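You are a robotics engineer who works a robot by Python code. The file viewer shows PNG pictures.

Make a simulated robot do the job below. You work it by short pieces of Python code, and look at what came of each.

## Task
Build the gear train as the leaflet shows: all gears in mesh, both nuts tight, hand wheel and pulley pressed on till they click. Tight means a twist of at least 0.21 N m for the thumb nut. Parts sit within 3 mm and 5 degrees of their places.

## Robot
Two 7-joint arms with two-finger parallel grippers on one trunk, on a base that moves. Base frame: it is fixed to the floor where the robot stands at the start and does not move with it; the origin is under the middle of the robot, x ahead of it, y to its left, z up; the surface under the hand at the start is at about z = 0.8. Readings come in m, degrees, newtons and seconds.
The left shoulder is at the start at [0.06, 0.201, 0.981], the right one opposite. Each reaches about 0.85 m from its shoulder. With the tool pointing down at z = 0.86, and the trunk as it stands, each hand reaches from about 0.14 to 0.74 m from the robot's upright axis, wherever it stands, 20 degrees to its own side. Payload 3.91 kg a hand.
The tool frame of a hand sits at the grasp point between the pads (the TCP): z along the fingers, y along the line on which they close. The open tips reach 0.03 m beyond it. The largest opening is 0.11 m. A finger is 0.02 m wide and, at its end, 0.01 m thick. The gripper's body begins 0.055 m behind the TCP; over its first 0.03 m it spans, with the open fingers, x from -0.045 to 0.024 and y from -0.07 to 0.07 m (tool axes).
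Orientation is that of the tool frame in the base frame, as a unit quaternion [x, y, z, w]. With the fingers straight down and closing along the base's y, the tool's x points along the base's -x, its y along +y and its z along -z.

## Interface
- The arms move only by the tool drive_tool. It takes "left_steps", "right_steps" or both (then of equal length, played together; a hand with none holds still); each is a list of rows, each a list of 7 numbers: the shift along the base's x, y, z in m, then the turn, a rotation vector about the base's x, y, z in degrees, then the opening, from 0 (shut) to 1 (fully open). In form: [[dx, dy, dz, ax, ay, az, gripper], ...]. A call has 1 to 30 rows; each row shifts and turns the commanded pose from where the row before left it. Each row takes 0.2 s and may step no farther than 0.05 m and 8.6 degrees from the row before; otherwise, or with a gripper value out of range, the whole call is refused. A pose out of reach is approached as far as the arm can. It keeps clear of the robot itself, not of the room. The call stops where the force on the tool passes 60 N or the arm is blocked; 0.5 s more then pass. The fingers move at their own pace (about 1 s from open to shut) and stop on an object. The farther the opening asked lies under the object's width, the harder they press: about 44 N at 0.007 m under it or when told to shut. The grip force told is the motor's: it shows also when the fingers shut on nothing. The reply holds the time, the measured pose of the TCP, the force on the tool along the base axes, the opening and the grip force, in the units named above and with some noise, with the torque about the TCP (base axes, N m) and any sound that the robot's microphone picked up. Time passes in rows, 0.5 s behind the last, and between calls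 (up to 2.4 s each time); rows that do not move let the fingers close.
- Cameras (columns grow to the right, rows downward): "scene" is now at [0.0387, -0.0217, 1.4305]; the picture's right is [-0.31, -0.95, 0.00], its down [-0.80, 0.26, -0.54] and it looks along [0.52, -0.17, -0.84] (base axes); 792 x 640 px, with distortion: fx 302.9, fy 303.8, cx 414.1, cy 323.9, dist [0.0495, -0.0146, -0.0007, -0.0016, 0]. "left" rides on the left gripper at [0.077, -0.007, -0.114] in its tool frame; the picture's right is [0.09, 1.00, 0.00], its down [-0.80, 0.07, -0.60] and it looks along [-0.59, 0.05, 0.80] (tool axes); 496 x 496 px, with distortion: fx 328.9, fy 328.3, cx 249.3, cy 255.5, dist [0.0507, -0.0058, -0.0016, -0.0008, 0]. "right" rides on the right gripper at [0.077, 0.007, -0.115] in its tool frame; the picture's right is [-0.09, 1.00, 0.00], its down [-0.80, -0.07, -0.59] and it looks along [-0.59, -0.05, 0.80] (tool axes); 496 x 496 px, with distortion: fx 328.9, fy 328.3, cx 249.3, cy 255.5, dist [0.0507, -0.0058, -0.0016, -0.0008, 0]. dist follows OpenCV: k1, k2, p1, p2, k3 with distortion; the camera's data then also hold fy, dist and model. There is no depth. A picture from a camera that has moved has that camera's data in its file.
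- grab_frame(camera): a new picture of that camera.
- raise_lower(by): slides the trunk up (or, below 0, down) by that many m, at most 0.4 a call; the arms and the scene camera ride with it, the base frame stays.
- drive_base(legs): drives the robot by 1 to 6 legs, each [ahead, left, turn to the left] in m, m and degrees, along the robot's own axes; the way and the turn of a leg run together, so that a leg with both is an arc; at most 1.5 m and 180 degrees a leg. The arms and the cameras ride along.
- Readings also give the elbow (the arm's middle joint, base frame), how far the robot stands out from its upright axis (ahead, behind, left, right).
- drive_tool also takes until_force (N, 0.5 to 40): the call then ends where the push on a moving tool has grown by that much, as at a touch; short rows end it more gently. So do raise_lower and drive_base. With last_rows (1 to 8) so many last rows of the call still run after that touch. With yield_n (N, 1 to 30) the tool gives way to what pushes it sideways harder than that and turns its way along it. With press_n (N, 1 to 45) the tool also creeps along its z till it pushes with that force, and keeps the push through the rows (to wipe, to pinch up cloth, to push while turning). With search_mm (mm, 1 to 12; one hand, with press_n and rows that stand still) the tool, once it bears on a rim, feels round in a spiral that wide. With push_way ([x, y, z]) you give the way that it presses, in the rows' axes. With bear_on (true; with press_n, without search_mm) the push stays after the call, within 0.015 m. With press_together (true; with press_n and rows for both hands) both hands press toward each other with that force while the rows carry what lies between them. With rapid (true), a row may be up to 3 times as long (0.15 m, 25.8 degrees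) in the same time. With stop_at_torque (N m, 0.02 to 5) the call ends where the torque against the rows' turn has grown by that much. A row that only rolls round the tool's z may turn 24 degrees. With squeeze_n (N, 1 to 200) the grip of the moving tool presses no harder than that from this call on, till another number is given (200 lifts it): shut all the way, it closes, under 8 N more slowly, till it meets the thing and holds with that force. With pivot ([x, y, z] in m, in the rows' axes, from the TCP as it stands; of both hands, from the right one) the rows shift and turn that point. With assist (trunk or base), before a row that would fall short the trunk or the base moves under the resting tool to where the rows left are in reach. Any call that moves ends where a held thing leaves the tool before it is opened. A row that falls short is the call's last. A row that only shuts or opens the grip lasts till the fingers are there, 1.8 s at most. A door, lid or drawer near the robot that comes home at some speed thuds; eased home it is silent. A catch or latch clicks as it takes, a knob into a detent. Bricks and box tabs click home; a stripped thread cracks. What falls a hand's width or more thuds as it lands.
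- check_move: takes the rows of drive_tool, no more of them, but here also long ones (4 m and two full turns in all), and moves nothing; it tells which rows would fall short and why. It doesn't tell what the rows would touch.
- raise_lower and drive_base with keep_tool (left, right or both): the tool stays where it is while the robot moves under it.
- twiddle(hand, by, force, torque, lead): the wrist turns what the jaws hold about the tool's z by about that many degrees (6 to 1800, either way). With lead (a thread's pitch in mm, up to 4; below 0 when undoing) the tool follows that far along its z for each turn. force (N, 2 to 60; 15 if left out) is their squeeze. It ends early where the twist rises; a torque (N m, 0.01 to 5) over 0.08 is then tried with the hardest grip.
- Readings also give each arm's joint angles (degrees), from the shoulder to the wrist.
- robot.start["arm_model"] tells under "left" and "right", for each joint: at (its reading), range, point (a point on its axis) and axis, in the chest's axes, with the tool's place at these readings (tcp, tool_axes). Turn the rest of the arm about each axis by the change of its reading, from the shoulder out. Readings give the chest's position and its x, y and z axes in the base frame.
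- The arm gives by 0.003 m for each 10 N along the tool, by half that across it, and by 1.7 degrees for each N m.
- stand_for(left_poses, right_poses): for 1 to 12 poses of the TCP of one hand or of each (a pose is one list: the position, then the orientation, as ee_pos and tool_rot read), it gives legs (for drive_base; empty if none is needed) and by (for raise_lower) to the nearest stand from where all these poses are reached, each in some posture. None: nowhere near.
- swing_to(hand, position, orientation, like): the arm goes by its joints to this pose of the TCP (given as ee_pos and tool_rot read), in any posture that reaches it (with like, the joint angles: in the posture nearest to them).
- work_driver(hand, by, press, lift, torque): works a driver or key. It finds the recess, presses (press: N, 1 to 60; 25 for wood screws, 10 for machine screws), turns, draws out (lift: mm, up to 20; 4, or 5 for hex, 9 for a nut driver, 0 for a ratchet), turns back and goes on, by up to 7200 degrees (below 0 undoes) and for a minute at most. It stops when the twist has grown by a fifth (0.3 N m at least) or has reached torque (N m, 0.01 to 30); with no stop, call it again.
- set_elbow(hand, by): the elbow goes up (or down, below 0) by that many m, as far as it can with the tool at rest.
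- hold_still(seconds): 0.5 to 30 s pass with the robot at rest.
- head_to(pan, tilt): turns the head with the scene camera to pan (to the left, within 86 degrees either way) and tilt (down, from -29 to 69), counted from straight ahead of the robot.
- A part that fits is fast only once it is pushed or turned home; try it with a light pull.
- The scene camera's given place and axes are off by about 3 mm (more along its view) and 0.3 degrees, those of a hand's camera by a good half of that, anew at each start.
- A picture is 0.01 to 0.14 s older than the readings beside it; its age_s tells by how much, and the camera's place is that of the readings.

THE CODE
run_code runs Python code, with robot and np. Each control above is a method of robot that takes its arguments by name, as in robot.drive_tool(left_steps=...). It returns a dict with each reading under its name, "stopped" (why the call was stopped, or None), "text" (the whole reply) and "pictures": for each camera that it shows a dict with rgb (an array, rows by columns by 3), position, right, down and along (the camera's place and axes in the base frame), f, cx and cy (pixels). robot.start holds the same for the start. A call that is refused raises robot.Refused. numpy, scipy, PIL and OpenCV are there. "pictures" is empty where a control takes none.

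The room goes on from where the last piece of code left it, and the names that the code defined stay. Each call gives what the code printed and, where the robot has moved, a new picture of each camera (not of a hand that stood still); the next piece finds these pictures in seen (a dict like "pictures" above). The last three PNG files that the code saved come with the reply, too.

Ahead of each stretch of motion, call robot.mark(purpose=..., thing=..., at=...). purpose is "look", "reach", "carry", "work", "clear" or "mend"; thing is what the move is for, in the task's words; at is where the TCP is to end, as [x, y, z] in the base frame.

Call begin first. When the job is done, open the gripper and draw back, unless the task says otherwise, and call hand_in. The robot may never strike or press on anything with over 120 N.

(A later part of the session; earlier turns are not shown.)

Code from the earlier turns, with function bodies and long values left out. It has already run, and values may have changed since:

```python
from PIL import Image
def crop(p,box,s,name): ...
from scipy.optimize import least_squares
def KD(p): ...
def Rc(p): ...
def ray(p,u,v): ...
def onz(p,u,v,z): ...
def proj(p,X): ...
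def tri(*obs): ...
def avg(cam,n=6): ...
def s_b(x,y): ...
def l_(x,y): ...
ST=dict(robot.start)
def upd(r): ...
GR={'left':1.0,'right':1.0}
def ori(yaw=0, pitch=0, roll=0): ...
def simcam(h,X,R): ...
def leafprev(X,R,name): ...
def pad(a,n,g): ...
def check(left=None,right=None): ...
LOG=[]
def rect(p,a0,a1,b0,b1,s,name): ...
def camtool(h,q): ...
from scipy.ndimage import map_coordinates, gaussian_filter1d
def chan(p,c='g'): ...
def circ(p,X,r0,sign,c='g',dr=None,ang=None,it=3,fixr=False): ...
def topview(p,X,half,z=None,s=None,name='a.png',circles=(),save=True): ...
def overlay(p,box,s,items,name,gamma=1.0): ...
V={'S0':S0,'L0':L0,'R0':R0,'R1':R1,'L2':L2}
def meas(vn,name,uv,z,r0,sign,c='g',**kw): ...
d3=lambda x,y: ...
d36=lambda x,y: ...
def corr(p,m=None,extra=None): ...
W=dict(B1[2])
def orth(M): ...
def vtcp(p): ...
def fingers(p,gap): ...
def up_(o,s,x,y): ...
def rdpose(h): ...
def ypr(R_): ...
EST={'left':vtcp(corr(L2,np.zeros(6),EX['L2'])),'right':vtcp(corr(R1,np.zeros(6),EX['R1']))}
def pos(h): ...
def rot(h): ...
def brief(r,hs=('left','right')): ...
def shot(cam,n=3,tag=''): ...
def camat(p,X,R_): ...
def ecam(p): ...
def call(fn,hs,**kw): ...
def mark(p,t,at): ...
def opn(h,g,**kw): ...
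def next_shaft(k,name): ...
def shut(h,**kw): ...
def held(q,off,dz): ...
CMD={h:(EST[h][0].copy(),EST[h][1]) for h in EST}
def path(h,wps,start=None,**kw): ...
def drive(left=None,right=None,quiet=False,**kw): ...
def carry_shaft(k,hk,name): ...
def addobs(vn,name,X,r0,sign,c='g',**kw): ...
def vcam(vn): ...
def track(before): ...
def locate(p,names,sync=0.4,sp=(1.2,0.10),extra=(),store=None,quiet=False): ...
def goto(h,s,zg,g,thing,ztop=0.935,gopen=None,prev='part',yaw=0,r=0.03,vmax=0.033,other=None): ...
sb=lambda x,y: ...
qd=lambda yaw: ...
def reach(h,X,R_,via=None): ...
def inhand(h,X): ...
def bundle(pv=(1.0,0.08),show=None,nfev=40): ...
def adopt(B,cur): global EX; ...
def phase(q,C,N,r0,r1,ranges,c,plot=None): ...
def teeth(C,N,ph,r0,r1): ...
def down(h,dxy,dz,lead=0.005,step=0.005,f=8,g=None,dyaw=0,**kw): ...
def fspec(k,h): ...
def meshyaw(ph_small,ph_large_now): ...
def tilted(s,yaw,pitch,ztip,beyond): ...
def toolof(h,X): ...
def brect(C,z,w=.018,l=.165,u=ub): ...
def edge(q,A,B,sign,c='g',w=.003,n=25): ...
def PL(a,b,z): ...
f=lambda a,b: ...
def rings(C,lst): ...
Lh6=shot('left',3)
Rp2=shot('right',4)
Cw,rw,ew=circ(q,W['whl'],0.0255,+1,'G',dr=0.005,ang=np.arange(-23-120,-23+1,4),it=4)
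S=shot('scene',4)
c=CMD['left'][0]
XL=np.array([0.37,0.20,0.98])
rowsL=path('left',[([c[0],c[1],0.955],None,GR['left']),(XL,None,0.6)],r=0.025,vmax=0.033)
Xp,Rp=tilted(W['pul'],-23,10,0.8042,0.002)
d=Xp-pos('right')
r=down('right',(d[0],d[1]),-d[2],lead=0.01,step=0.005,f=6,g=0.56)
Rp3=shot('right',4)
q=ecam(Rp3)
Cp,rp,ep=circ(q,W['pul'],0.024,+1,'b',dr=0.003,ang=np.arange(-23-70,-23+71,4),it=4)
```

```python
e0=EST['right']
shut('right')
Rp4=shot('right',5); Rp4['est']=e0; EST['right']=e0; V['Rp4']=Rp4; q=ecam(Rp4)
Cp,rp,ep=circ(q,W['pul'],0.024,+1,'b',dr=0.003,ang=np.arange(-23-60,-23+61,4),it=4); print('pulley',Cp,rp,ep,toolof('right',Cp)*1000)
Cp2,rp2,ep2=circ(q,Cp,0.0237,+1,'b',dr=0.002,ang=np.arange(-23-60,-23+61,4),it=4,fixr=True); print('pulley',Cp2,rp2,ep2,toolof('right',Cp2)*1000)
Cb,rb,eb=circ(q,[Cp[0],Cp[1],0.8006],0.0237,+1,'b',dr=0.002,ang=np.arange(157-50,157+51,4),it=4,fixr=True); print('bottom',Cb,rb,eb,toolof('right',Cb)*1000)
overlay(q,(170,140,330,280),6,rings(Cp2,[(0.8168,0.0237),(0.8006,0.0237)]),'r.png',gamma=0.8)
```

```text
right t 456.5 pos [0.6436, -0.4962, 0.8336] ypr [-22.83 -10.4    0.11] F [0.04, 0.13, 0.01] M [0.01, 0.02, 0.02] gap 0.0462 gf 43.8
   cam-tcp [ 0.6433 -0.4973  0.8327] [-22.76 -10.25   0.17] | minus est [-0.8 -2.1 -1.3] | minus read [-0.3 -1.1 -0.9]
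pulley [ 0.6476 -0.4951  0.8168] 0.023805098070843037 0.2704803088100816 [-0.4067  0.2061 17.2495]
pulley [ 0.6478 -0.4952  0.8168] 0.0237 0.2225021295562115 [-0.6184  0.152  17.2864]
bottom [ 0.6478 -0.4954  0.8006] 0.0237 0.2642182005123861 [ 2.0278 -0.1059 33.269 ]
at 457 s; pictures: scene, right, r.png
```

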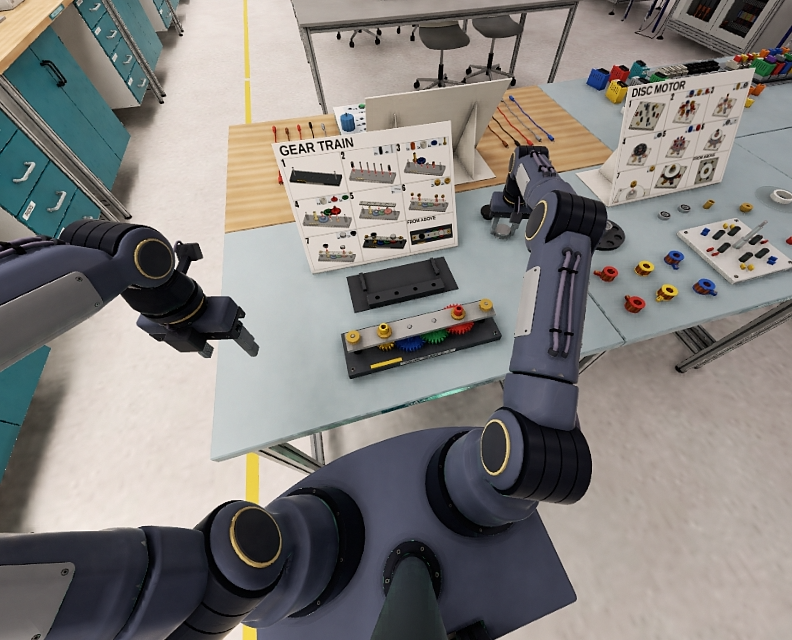

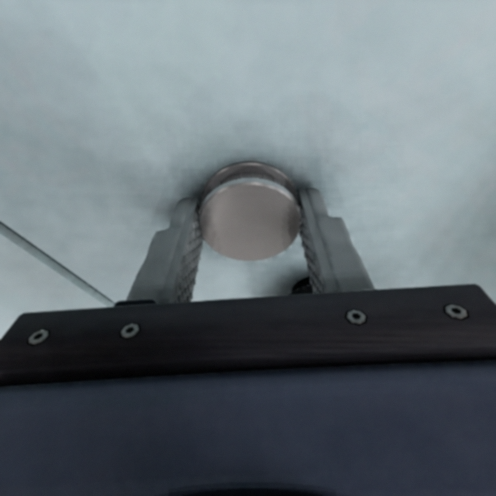

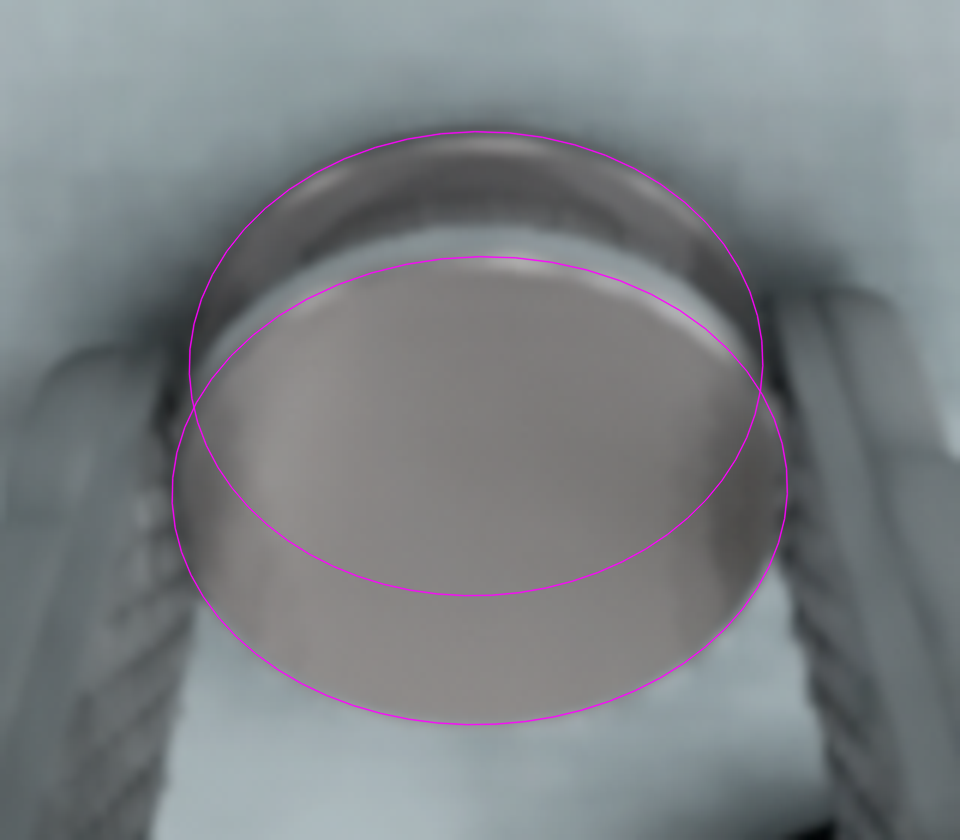

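```python
tPt=np.array([-0.5,0.15,17.3])/1000; RP=ori(-22.8,10.1,0); RP=Rp4['est'][1]
tPb=tPt+RP.inv().apply([0,0,-0.0165]); print(tPb*1000)
hubR=PL(-.084375,0,0.894); hubY=PL(.084375,0,0.894); print(hubR,hubY)
Rh=ori(-23,10)
Xh=hubR+[0,0,0.009]-Rh.apply(tPb); print(Xh)
c=CMD['right'][0]
rows=path('right',[([c[0]-0.003,c[1],0.875],None,0),([0.55,-0.43,0.955],Rh,0),([Xh[0]+0.005,Xh[1]-0.005,0.957],Rh,0),(Xh,Rh,0)],r=0.04,vmax=0.033)
print(np.round(np.array(rows)[:,:3],4)); rr=check(right=rows)
assert 'every row' in rr['text']
mark('carry','pulley',Xh-[0,0,0.022])
r=drive(right=rows)
Rp5=shot('right',5)
q=locate(Rp5,['scrNR','scrFR','shp2','shp3','studR'],store='Rp5')
X,R_=q['tool']; Ct=X+R_.apply(tPt); Cb=X+R_.apply(tPb); print('top',Ct,'bottom',Cb,'off',(hubR-Cb)*1000,'axis',(Ct-Cb)/0.0165)
Cp2,rp2,ep2=circ(q,Ct,0.0237,+1,'b',dr=0.002,ang=np.arange(-23-60,-23+61,4),it=4,fixr=True); print('pulley seen',(Cp2-Ct)*1000,ep2)
overlay(q,(40,30,460,290),2.4,rings(Ct,[(Ct[2],0.0237)])+rings(Cb,[(Cb[2],0.0237)])+rings(hubR,[(0.894,0.009),(0.877,0.0157),(0.869,0.0157)])+rings(W['studR'],[(0.8864,0.0028),(0.8856,0.014)])+rings(W['shp3'],[(0.8695,0.005)])+rings(W['scrNR'],[(0.8232,0.0024)]),'r.png',gamma=0.8)
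```

```text
[ 2.3422  0.1133 33.5533]
[ 0.3737 -0.2348  0.894 ] [ 0.3789 -0.0661  0.894 ]
[ 0.3704 -0.2335  0.9365]
[[-0.0012  0.      0.0158]
 [-0.0061  0.0032  0.0241]
 [-0.0192  0.0133  0.0199]
 [-0.0211  0.0149  0.0185]
 [-0.0211  0.0149  0.0185]
 [-0.0212  0.0167  0.0146]
 [-0.0213  0.0202  0.0073]
 [-0.0214  0.0231  0.0011]
 [-0.0214  0.0235  0.0002]
 [-0.0214  0.0235  0.0002]
 [-0.0214  0.0235  0.0002]
 [-0.0214  0.0235  0.0002]
 [-0.0214  0.0235  0.0002]
 [-0.0214  0.0235  0.0002]
 [-0.0103  0.011  -0.0099]
 [-0.0026  0.0026 -0.0105]]
16 rows: every row is in reach
   cmd [-274.   260.7  100.8] read [-274.   261.   101.8] est [ 0.3702 -0.2339  0.9358] [-22.69 -10.07   0.06] CMD [ 0.3704 -0.2335  0.9365] [-23. -10.   0.]
right t 460.2 pos [0.3696, -0.2352, 0.9354] ypr [-22.69 -10.17   0.05] F [0.7, 0.1, -0.5] M [-0.01, -0.02, 0.03] gap 0.0462 gf 43.8
   cam-tcp [ 0.3701 -0.2363  0.936 ] [-22.79 -10.31   0.06] | minus est [-0.1 -2.3  0.3] | minus read [ 0.5 -1.1  0.6]
    rejected scrFR 2.74 0.08
    rejected shp2 4.75 0.16
    rejected shp3 4.61 0.04
    rejected studR 3.03 0.09
     scrNR r2.18 f0.06 [-0.01  0.04]
    pose corr [ 0.6  -0.6   0.48 -0.01 -0.01  0.01] -> [ 0.3708 -0.2345  0.9362] [-22.68 -10.08   0.05]
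top [ 0.3741 -0.2357  0.9193] bottom [ 0.3741 -0.2358  0.9028] off [-0.4438  0.9886 -8.7903] axis [-0.0021  0.0024  1.    ]
pulley seen [0.2831 0.3324 0.    ] 0.27204551917176945
at 460 s; pictures: scene, right, r.png
```

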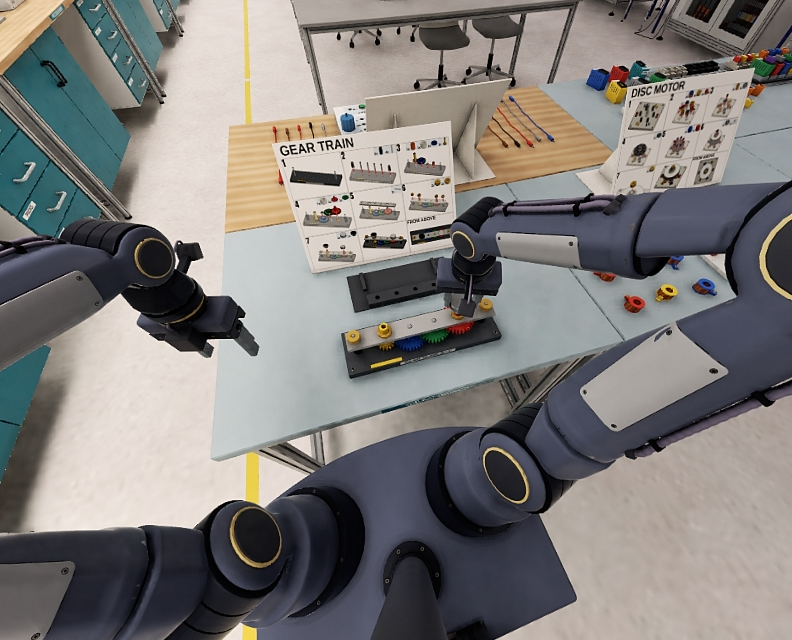

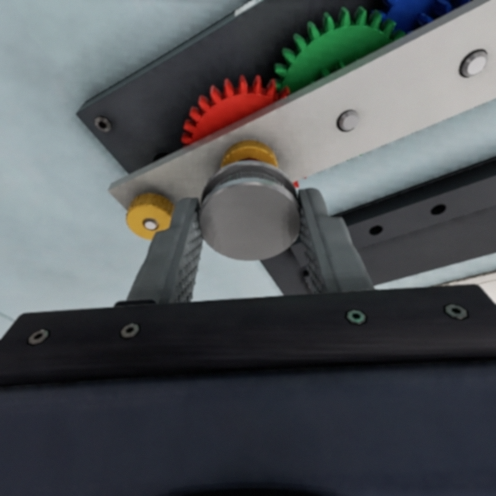

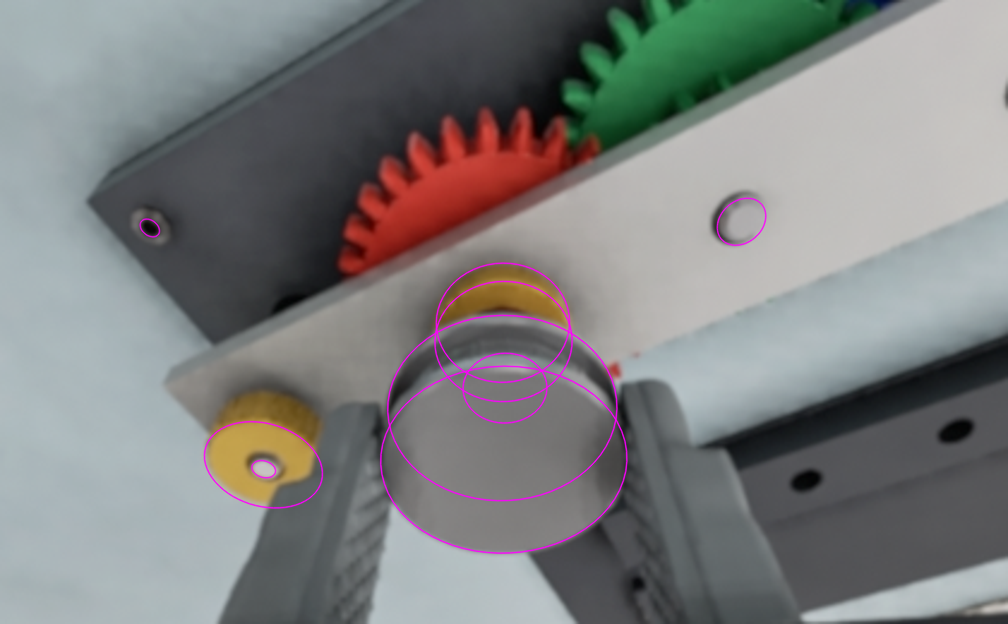

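```python
def feats(q,lst):
    ex=[]
    for k,r0,sg,c in lst:
        C,r_,e_=circ(q,W[k],r0,sg,c,dr=max(.0011,r0*.25),it=4); print(k,np.round((C-W[k])*1000,2),round(r_*1000,2),round(e_,2)); ex.append((k,W[k],proj(q,C)))
    return ex
ex=feats(q,[('scrFR',0.0026,1,'g'),('shp2',0.0047,-1,'g'),('shp3',0.0046,-1,'g'),('studR',0.003,-1,'b')])
q=locate(Rp5,['scrNR'],extra=ex,sync=None)
X,R_=q['tool']; Ct=X+R_.apply(tPt); Cb=X+R_.apply(tPb); print('top',Ct,'bottom',Cb,'off',(hubR-Cb)*1000)
Cu,ru,eu=circ(q,[hubR[0],hubR[1],0.869],0.0157,-1,'y',dr=0.002,ang=np.arange(157-65,157+66,4),fixr=True); print('bush',Cu,eu,(Cu-hubR)*1000)
Cp2,rp2,ep2=circ(q,Ct,0.0237,+1,'g',dr=0.002,ang=np.r_[np.arange(-23-60,-23-25,3),np.arange(-23+30,-23+61,3)],it=4,fixr=True); print('pulley seen',(Cp2-Ct)*1000,ep2)
overlay(q,(180,125,320,275),6,rings(Ct,[(Ct[2],0.0237)])+rings(Cb,[(Cb[2],0.0237)])+rings(hubR,[(0.877,0.0157),(0.869,0.0157),(0.877,0.009)]),'r.png',gamma=0.8)
```

```text
scrFR [-0.72 -1.3   0.  ] 2.74 0.08
shp2 [-0.73 -0.45  0.  ] 4.75 0.16
shp3 [-0.85 -0.    0.  ] 4.61 0.04
studR [-0.6   1.18  0.  ] 4.42 0.18
     scrNR r2.18 f0.06 [ 0.09 -0.36] | scrFR r0.00 f0.00 [ 1.79 -0.42] | shp2 r0.00 f0.00 [-0.08 -0.12] | shp3 r0.00 f0.00 [0.03 0.35] | studR r0.00 f0.00 [-0.62  0.53]
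    pose corr [ 0.69 -0.86  1.37  0.18  0.02 -0.  ] -> [ 0.3709 -0.2348  0.9371] [-22.72  -9.99   0.22]
top [ 0.3742 -0.2359  0.9202] bottom [ 0.3742 -0.2359  0.9037] off [-0.5184  1.1444 -9.6772]
bush [ 0.3746 -0.2353  0.869 ] 0.13609308247408503 [  0.9146  -0.4838 -25.    ]
pulley seen [0.2374 0.0221 0.    ] 0.05262247331810871
at 460 s; pictures: r.png
```

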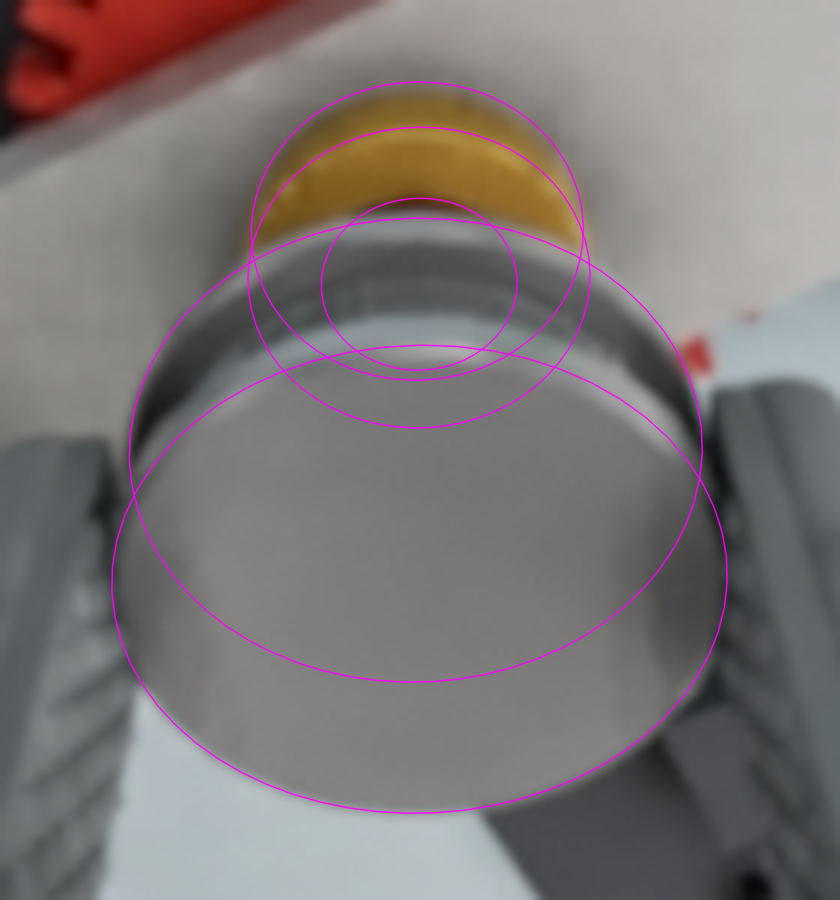

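```python
EST['right']=Rp5['est']; z0=pos('right')[2]
r=down('right',(-0.0004,0.0010),0.027,lead=0.005,step=0.003,f=7)
Rp6=shot('right',5)
q=locate(Rp6,['scrNR'],sync=None)
X,R_=q['tool']; Ct=X+R_.apply(tPt); Cb=X+R_.apply(tPb); print('top',Ct,'bottom',Cb,'off',(hubR-Cb)*1000)
Cp2,rp2,ep2=circ(q,Ct,0.0237,+1,'g',dr=0.002,ang=np.r_[np.arange(-23-60,-23-25,3),np.arange(-23+30,-23+61,3)],it=4,fixr=True); print('pulley seen',(Cp2-Ct)*1000,ep2)
overlay(q,(40,30,460,290),2.4,rings(Ct,[(Ct[2],0.0237)])+rings(Cb,[(Cb[2],0.0237)])+rings(hubR,[(0.877,0.0157),(0.869,0.0157)])+rings(W['studR'],[(0.8864,0.0028),(0.8856,0.014)])+rings(W['shp3'],[(0.8695,0.005)])+rings(W['scrNR'],[(0.8232,0.0024)]),'r.png',gamma=0.8)
```

```text
cmd [ -0.4   1.  -27. ] read [  0.1   2.2 -24. ] est [ 0.3708 -0.2324  0.9128] [-22.74 -10.27   0.22] CMD [ 0.3701 -0.2329  0.9128] [-22.94 -10.02   0.01]
STOPPED: stopped in row 10 (right hand): the force on the tool changed by as much as was asked; the commanded pose now lies on the row's line, as far along as the tool got
right t 462.9 pos [0.3697, -0.233, 0.9114] ypr [-22.72 -10.4    0.1 ] F [-0.1, 0.5, -0.3] M [0.01, 0.03, -0.01] gap 0.0462 gf 44.2
  | heard: snap
  | stopped in row 10 (right hand): the force on the tool changed by as much as was asked; the commanded pose now lies on the row's line, as far along as the tool got
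   cam-tcp [ 0.3707 -0.2342  0.9113] [-22.78 -10.43   0.05] | minus est [-0.  -1.7 -1.5] | minus read [ 1.  -1.2 -0.1]
     scrNR r2.21 f0.07 [-0.04  0.  ]
    pose corr [-0.75 -0.8   0.34 -0.01  0.01 -0.  ] -> [ 0.37   -0.2332  0.9131] [-22.74 -10.26   0.21]
top [ 0.3734 -0.2344  0.8962] bottom [ 0.3735 -0.2344  0.8797] off [ 0.1696 -0.3409 14.2843]
pulley seen [ 0.2269 -0.0952  0.    ] 0.07347569739445776
at 463 s; pictures: scene, right, r.png
```

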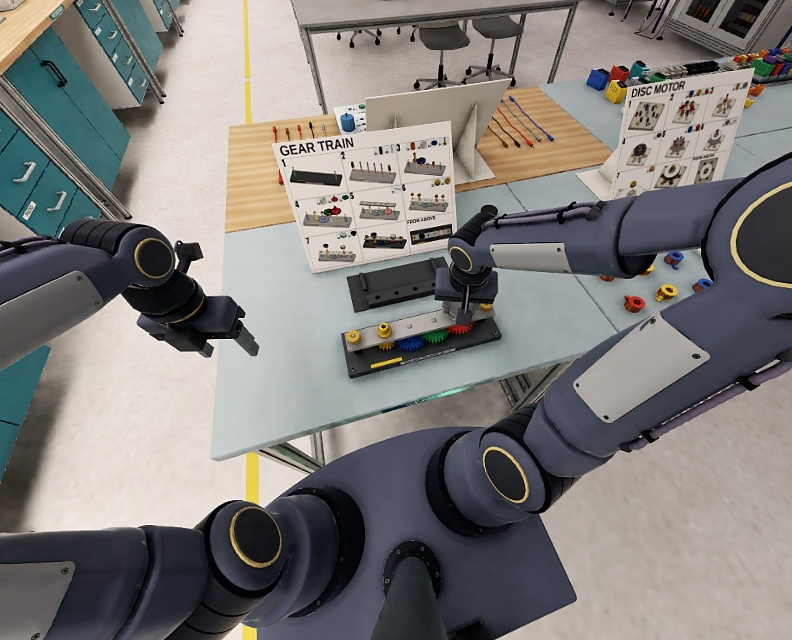

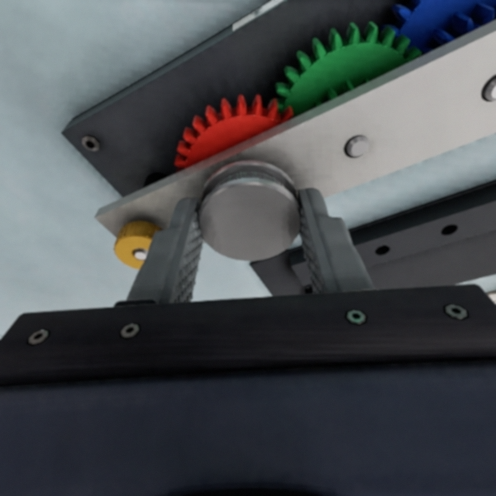

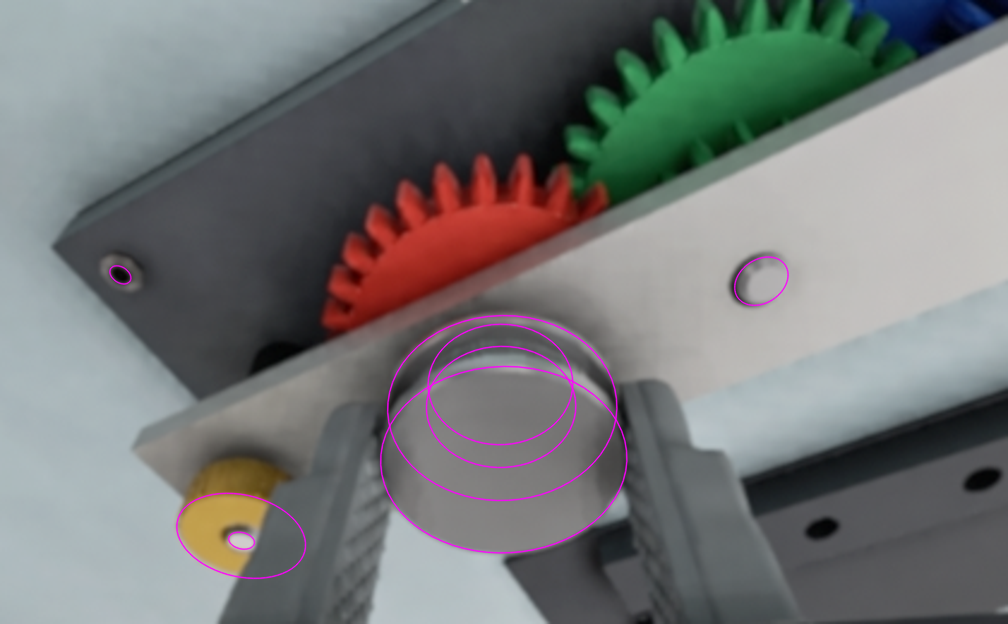

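```python
EST['right']=Rp6['est']
mark('work','pulley',pos('right'))
def zcam(h,names):
    p=shot(h,4); q=locate(p,names,sync=None); return p,q
r=drive(right=[[0,0,-0.001,0,0,0,0]]*9,until_force=17)
print(r['right_force'])
p1,q1=zcam('right',['scrNR'])
```

```text
cmd [ 0.  0. -9.] read [ 0.2 -1.1 -0.1] est [ 0.3702 -0.2343  0.913 ] [-22.99 -10.1    0.43] CMD [ 0.3701 -0.2329  0.913 ] [-22.94 -10.02   0.01]
STOPPED: stopped in row 8 (right hand): the force on the tool changed by as much as was asked; the commanded pose now lies on the row's line, as far along as the tool got
right t 465.1 pos [0.3699, -0.2341, 0.9113] ypr [-22.96 -10.24   0.32] F [-0.4, 0.6, 1.8] M [0.02, 0.02, 0.0] gap 0.0462 gf 43.6
  | stopped in row 8 (right hand): the force on the tool changed by as much as was asked; the commanded pose now lies on the row's line, as far along as the tool got
[-0.4, 0.6, 1.8]
   cam-tcp [ 0.3688 -0.2348  0.911 ] [-22.81 -10.28   0.31] | minus est [-1.4 -0.5 -2. ] | minus read [-1.1 -0.7 -0.3]
     scrNR r2.22 f0.06 [-0.   -0.01]
    pose corr [-0.28  0.07 -0.11  0.    0.   -0.  ] -> [ 0.3699 -0.2342  0.9129] [-22.99 -10.1    0.43]
at 465 s; pictures: scene
```

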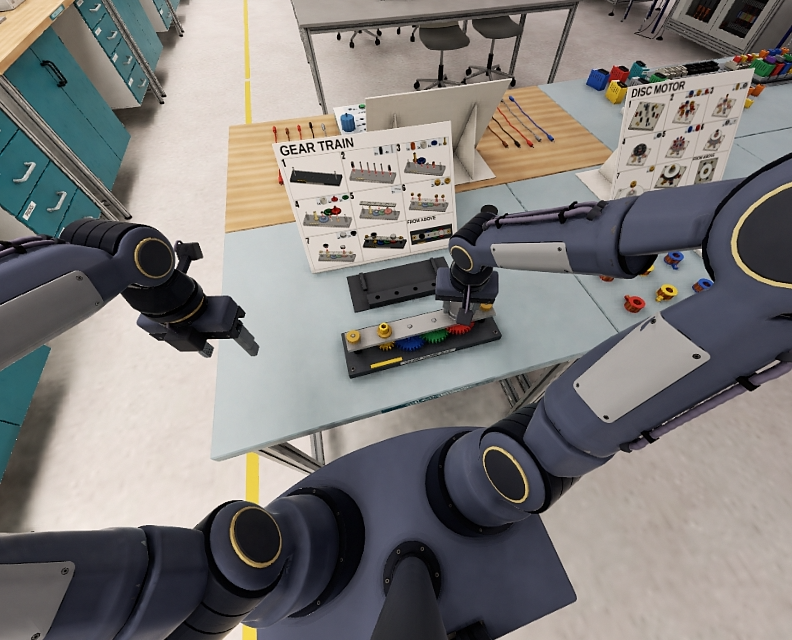

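```python
r=drive(right=[[0,0,0.0006,0,0,0,0]]*12,until_force=4)
print(r['right_force'])
p1,q1=zcam('right',['scrNR'])
X,R_=q1['tool']; Ct=X+R_.apply(tPt); print(Ct)
Cp2,rp2,ep2=circ(q1,Ct,0.0237,+1,'g',dr=0.002,ang=np.r_[np.arange(-23-60,-23-25,3),np.arange(-23+30,-23+61,3)],it=4,fixr=True); print('pulley seen',(Cp2-Ct)*1000,ep2)
for yaw,pit in [(-23,23),(-23,25),(-28,25),(-23,27)]:
    X,R_=tilted([0.7305,-0.4915],yaw,pit,0.812,0.004)
    print(yaw,pit,np.round(X,4),reach('right',X,R_)[:200])
```

```text
cmd [0.  0.  7.2] read [-1.8 -0.1  4.5] est [ 0.3684 -0.2343  0.9175] [-22.74 -10.16   0.18] CMD [ 0.3701 -0.2329  0.9175] [-22.94 -10.02   0.01]
STOPPED: stopped in row 9 (right hand): the force on the tool changed by as much as was asked; the commanded pose now lies on the row's line, as far along as the tool got
right t 467.3 pos [0.3681, -0.2342, 0.9158] ypr [-22.72 -10.29   0.08] F [0.2, 0.4, -1.9] M [-0.04, 0.05, -0.02] gap 0.0462 gf 43.6
  | stopped in row 9 (right hand): the force on the tool changed by as much as was asked; the commanded pose now lies on the row's line, as far along as the tool got
[0.2, 0.4, -1.9]
   cam-tcp [ 0.368  -0.234   0.9145] [-22.8  -10.25   0.24] | minus est [-0.4  0.3 -3. ] | minus read [-0.1  0.2 -1.3]
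     scrNR r2.13 f0.06 [ 0.06 -0.02]
    pose corr [ 0.78  1.56 -0.72  0.02 -0.01  0.  ] -> [ 0.3692 -0.2328  0.9167] [-22.74 -10.16   0.2 ]
[ 0.3726 -0.234   0.8998]
pulley seen [ 0.1579 -0.1033  0.    ] 0.07910704213288733
-23 23 [ 0.7234 -0.4885  0.8396] right hand would fall short: row 1 (row 1: joint 4 at its end (1 is at the shoulder); short by 0.01 m and 0.0 degrees; another posture of the arm reaches the last pose; with assist the robot looks for
-23 25 [ 0.7225 -0.4881  0.8392] every row is in reach
-28 25 [ 0.7228 -0.4874  0.8392] every row is in reach
-23 27 [ 0.7216 -0.4877  0.8387] every row is in reach
at 467 s; pictures: scene, right
```

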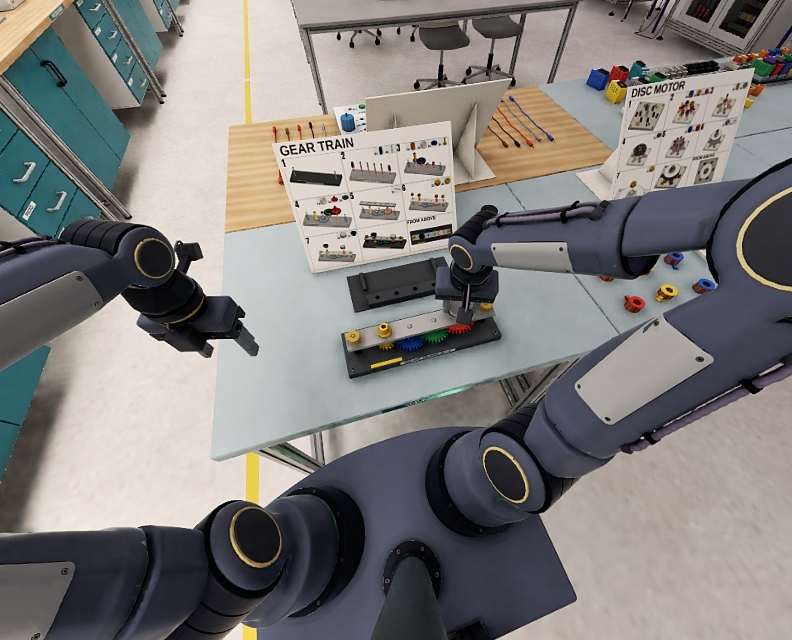

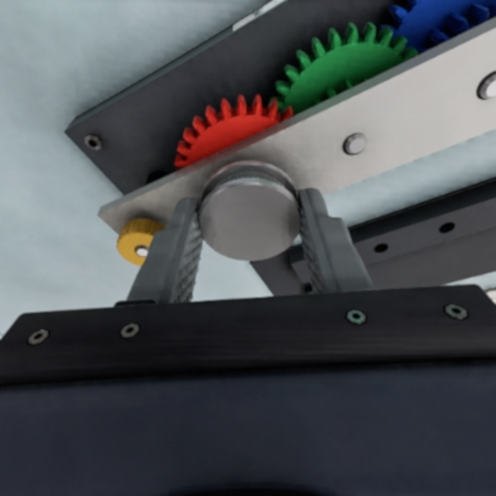

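```python
a=LOG[-2]['rgb']; b=p1['rgb']
box=(150,70,380,200)
A=Image.fromarray(a).crop(box).resize((920,520),Image.BICUBIC); B=Image.fromarray(b).crop(box).resize((920,520),Image.BICUBIC)
im=Image.new('RGB',(920,1040)); im.paste(A,(0,0)); im.paste(B,(0,520)); im.save('cmp.png')
from scipy.ndimage import shift as ndshift
def sh(box,ch):
    x0,y0,x1,y1=box; fa=ch(a.astype(float)); fb=ch(b.astype(float))
    yy,xx=np.mgrid[y0:y1,x0:x1]
    f=lambda d:(map_coordinates(fb,[yy+d[1],xx+d[0]],order=1)-fa[y0:y1,x0:x1]).ravel()
    best=min(((np.sum(f([i,j])**2),i,j) for i in range(-5,6) for j in range(-5,6)))
    return least_squares(f,[best[1]+.1,best[2]+.1]).x
print('red teeth',sh((185,90,262,122),lambda z:z[...,0]-z[...,1]))
print('green teeth',sh((285,20,380,60),lambda z:z[...,1]-z[...,0]))
print('shaft',sh((342,130,375,162),lambda z:z.mean(2)))
```

```text
red teeth [ 0.0295 -0.0378]
green teeth [-2.2263 -1.0767]
shaft [-2.8751 -2.4995]
at 467 s; pictures: cmp.png
```

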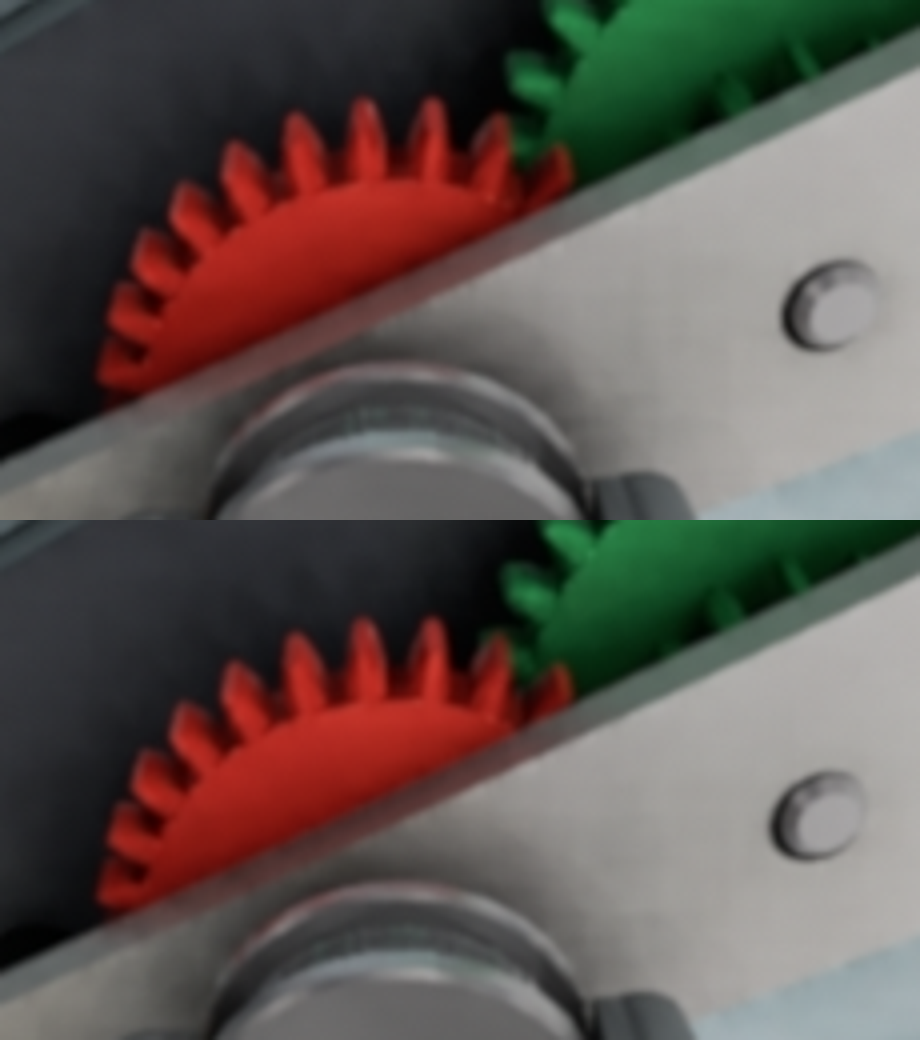

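```python
EST['right']=p1['est']
r=drive(right=[[0,0,-0.0012,0,0,0,0]]*7,until_force=4)
p2,q2=zcam('right',['scrNR']); EST['right']=p2['est']
print('pulley top',q2['tool'][0]+q2['tool'][1].apply(tPt))
Xw,Rw=tilted([0.7305,-0.4915],-23,26,0.812,0.004)
XwH=Xw+np.array([-0.008,0.003,0.042])
c=CMD['right'][0]
rows=path('right',[([c[0],c[1],0.958],None,0.53),([0.62,-0.445,0.945],ori(-23,23),0.62),(XwH,Rw,0.62)],r=0.03,vmax=0.033)
print(np.round(np.array(rows),4)); rr=check(right=rows)
```

```text
cmd [ 0.   0.  -8.4] read [ 1.5  1.4 -4.9] est [ 0.3707 -0.2314  0.9118] [-22.74 -10.17   0.2 ] CMD [ 0.3701 -0.2329  0.9118] [-22.94 -10.02   0.01]
STOPPED: stopped in row 4 (right hand): the force on the tool changed by as much as was asked; the commanded pose now lies on the row's line, as far along as the tool got
right t 468.7 pos [0.3696, -0.2328, 0.9109] ypr [-22.72 -10.29   0.08] F [1.1, -0.4, -0.4] M [-0.02, 0.0, 0.03] gap 0.0462 gf 43.7
  | stopped in row 4 (right hand): the force on the tool changed by as much as was asked; the commanded pose now lies on the row's line, as far along as the tool got
   cam-tcp [ 0.3702 -0.2344  0.9111] [-22.72 -10.27   0.27] | minus est [-0.5 -3.  -0.7] | minus read [ 0.6 -1.6  0.2]
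     scrNR r2.18 f0.08 [-0.06  0.01]
    pose corr [-1.18 -1.62  0.68 -0.02  0.01 -0.  ] -> [ 0.3695 -0.233   0.9125] [-22.74 -10.16   0.17]
pulley top [ 0.3729 -0.2342  0.8955]
[[ 0.      0.      0.0161  0.      0.      0.      0.1843]
 [ 0.0034 -0.0029  0.0227  0.      0.      0.      0.4976]
 [ 0.0189 -0.0161  0.0063 -0.4534 -1.0679 -0.006   0.538 ]
 [ 0.0245 -0.0208 -0.0013 -0.4971 -1.1707 -0.0065  0.5469]
 [ 0.0245 -0.0208 -0.0013 -0.4971 -1.1707 -0.0065  0.5557]
 [ 0.0245 -0.0208 -0.0013 -0.4971 -1.1707 -0.0065  0.5645]
 [ 0.0245 -0.0208 -0.0013 -0.4971 -1.1707 -0.0065  0.5733]
 [ 0.0245 -0.0208 -0.0013 -0.4971 -1.1707 -0.0065  0.5821]
 [ 0.0245 -0.0208 -0.0013 -0.4971 -1.1707 -0.0065  0.5909]
 [ 0.0245 -0.0208 -0.0013 -0.4971 -1.1707 -0.0065  0.5998]
 [ 0.0245 -0.0208 -0.0013 -0.4971 -1.1707 -0.0065  0.6086]
 [ 0.0245 -0.0197 -0.003  -0.4971 -1.1707 -0.0065  0.6174]
 [ 0.0248 -0.0146 -0.0109 -0.367  -0.8646 -0.0019  0.62  ]
 [ 0.0251 -0.0108 -0.0168 -0.3123 -0.7357 -0.      0.62  ]
 [ 0.0251 -0.0106 -0.0171 -0.3123 -0.7357 -0.      0.62  ]
 [ 0.0175 -0.0074 -0.0119 -0.2186 -0.515   0.      0.62  ]
 [ 0.0088 -0.0037 -0.006  -0.1093 -0.2575 -0.      0.62  ]]
17 rows: every row is in reach
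at 469 s; pictures: scene, right
```

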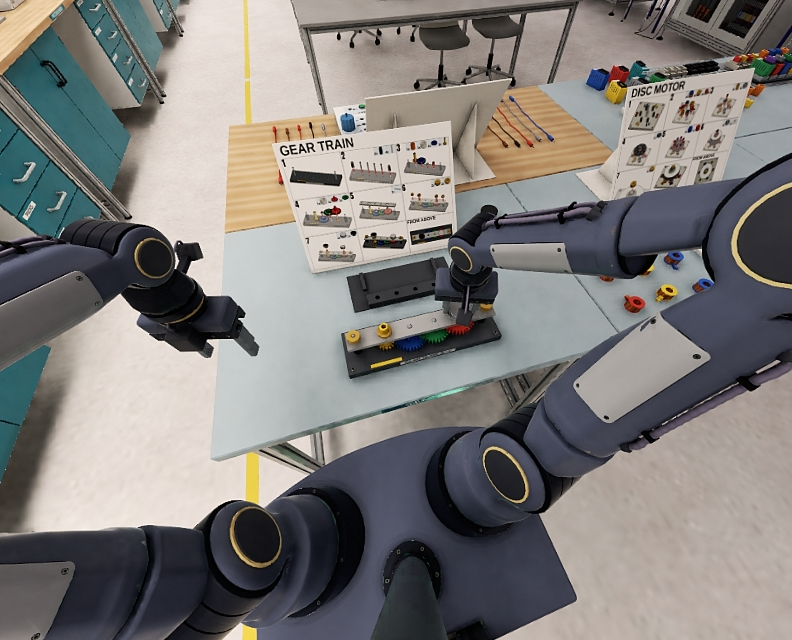

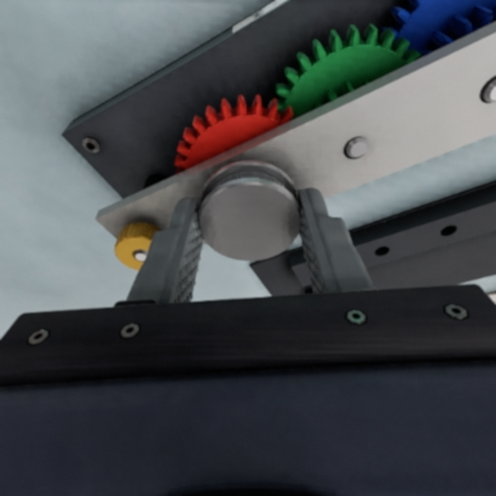

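```python
mark('clear','pulley',[c[0],c[1],0.955])
r=opn('right',0.53)
c=CMD['right'][0]
rows=path('right',[([c[0],c[1],0.958],None,0.53),([0.62,-0.445,0.945],ori(-23,23),0.62),(XwH,Rw,0.62)],r=0.03,vmax=0.033)
assert min(a[6] for a in rows)>0.52
mark('reach','hand wheel',Xw)
r=drive(right=rows)
Rw1=shot('right',6); V['Rw1']=Rw1; q=ecam(Rw1)
Cw,rw,ew=circ(q,[0.7305,-0.4915,0.8253],0.0255,+1,'G',dr=0.005,ang=np.arange(-23-90,-23+91,4),it=4); print('wheel',Cw,rw,ew)
overlay(q,(170,90,330,250),6,rings(Cw,[(0.8253,rw),(0.815,rw),(0.8003,0.015)]),'r.png',gamma=0.5)
S=shot('scene',4); crop(S,(330,280,520,390),5,'s.png')
```

```text
cmd [0. 0. 0.] read [-0.2 -0.2  0.1] est [ 0.3693 -0.2332  0.9126] [-22.75 -10.25   0.31] CMD [ 0.3701 -0.2329  0.9118] [-22.94 -10.02   0.01]
right t 469.5 pos [0.3694, -0.233, 0.911] ypr [-22.73 -10.38   0.21] F [0.03, -0.45, 0.2] M [-0.02, 0.01, 0.02] gap 0.0583 gf 0.1
   cmd [ 343.9 -252.   -30.8] read [ 343.8 -253.9  -31.9] est [ 0.7136 -0.4861  0.8797] [-22.82 -26.06  -0.14] CMD [ 0.7141 -0.4849  0.881 ] [-23. -26.   0.]
right t 473.4 pos [0.7132, -0.4869, 0.8791] ypr [-22.81 -26.09  -0.16] F [0.2, 0.3, 0.0] M [-0.01, -0.04, 0.02] gap 0.0682 gf 0.1
   cam-tcp [ 0.7142 -0.4872  0.8784] [-22.82 -26.1   -0.04] | minus est [ 0.6 -1.1 -1.3] | minus read [ 1.  -0.3 -0.7]
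wheel [ 0.7318 -0.4912  0.8253] 0.025270942472961147 0.6233431560244468
at 473 s; pictures: scene, right, r.png, s.png
```

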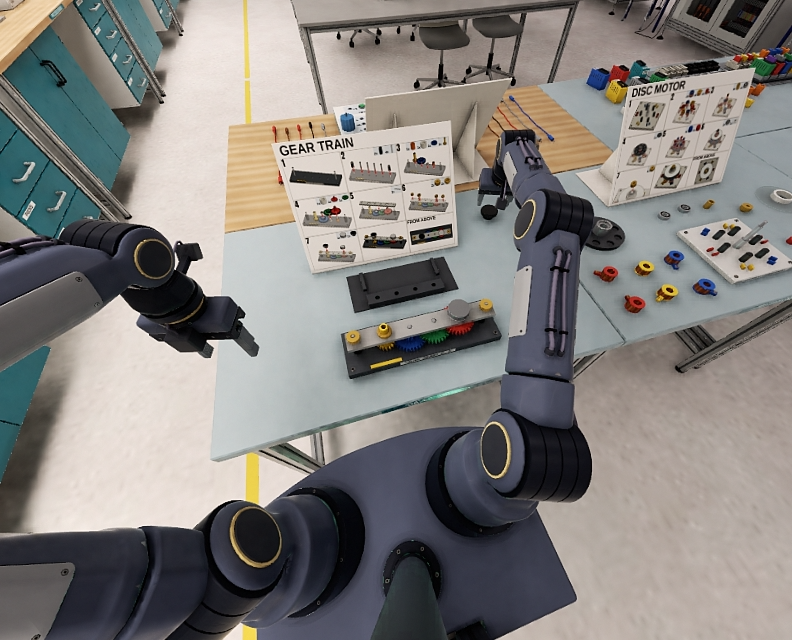

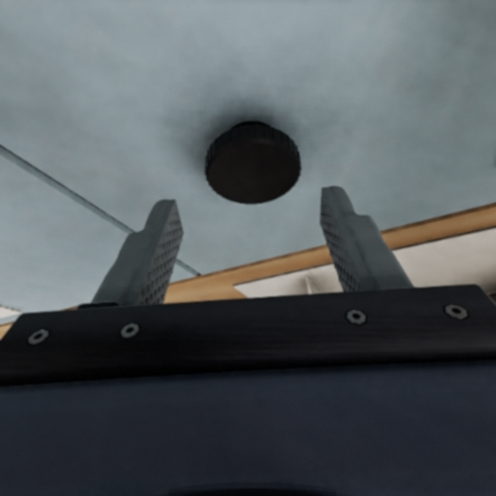

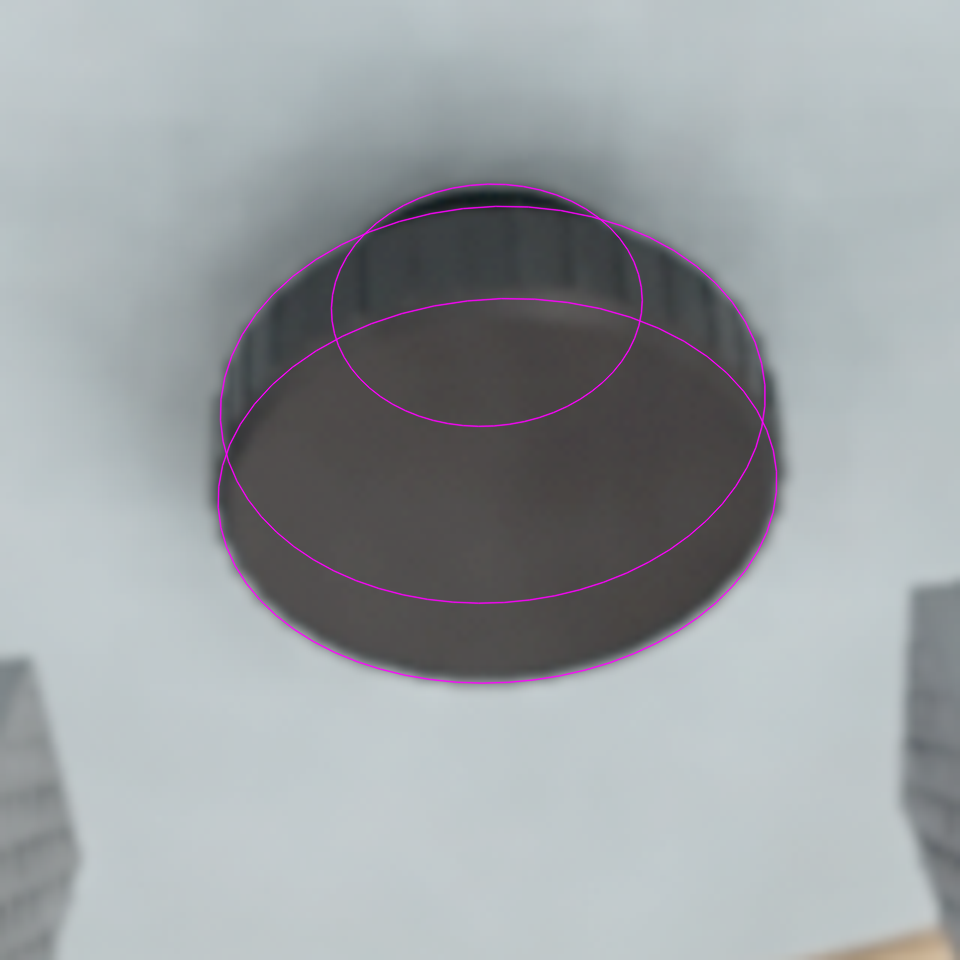

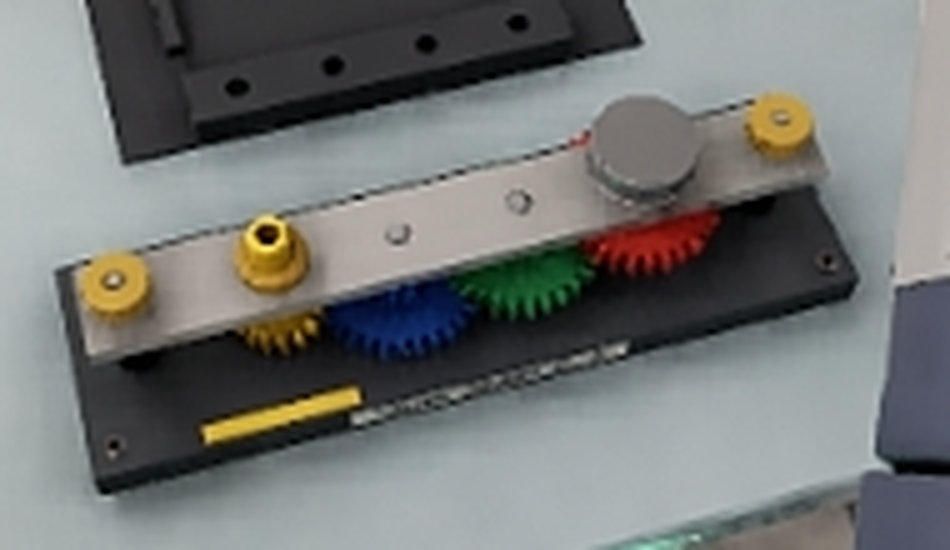

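```python
W['whl']=np.array([0.7315,-0.4911,0.8255])
Xw,Rw=tilted(W['whl'],-23,26,0.8108,0.0045)
d=Xw-pos('right'); d[2]+=0.0005; print('need',d*1000)
rows=[[float(x) for x in np.r_[d*f,0,0,0,0.59]] for f in [0.125]*8]
rr=check(right=rows); assert 'every row' in rr['text']
r=drive(right=rows,until_force=6)
Rw2=shot('right',6); V['Rw2']=Rw2; q=ecam(Rw2)
Cw,rw,ew=circ(q,W['whl'],0.0255,+1,'G',dr=0.003,ang=np.arange(-23-80,-23+81,4),it=4); print('wheel',Cw,rw,ew,toolof('right',Cw)*1000)
overlay(q,(170,130,330,290),6,rings(Cw,[(0.8255,rw),(0.815,rw),(0.8003,0.015)]),'r.png',gamma=0.5)
```

```text
need [  9.9455  -1.6135 -41.4816]
8 rows: every row is in reach
   cmd [  9.9  -1.6 -41.5] read [ 10.1  -0.1 -39.4] est [ 0.7237 -0.4861  0.8403] [-22.82 -26.07  -0.15] CMD [ 0.724  -0.4865  0.8395] [-23. -26.   0.]
right t 475.5 pos [0.7233, -0.487, 0.8397] ypr [-22.81 -26.09  -0.16] F [1.1, 0.7, 0.9] M [0.03, 0.01, -0.03] gap 0.0652 gf 0.1
   cam-tcp [ 0.724  -0.4882  0.839 ] [-22.89 -26.08   0.03] | minus est [ 0.2 -2.1 -1.3] | minus read [ 0.7 -1.2 -0.7]
wheel [ 0.731  -0.4904  0.8255] 0.025224613067845215 0.4359440366509967 [-1.0609 -1.1028 16.9444]
at 476 s; pictures: scene, right, r.png
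```

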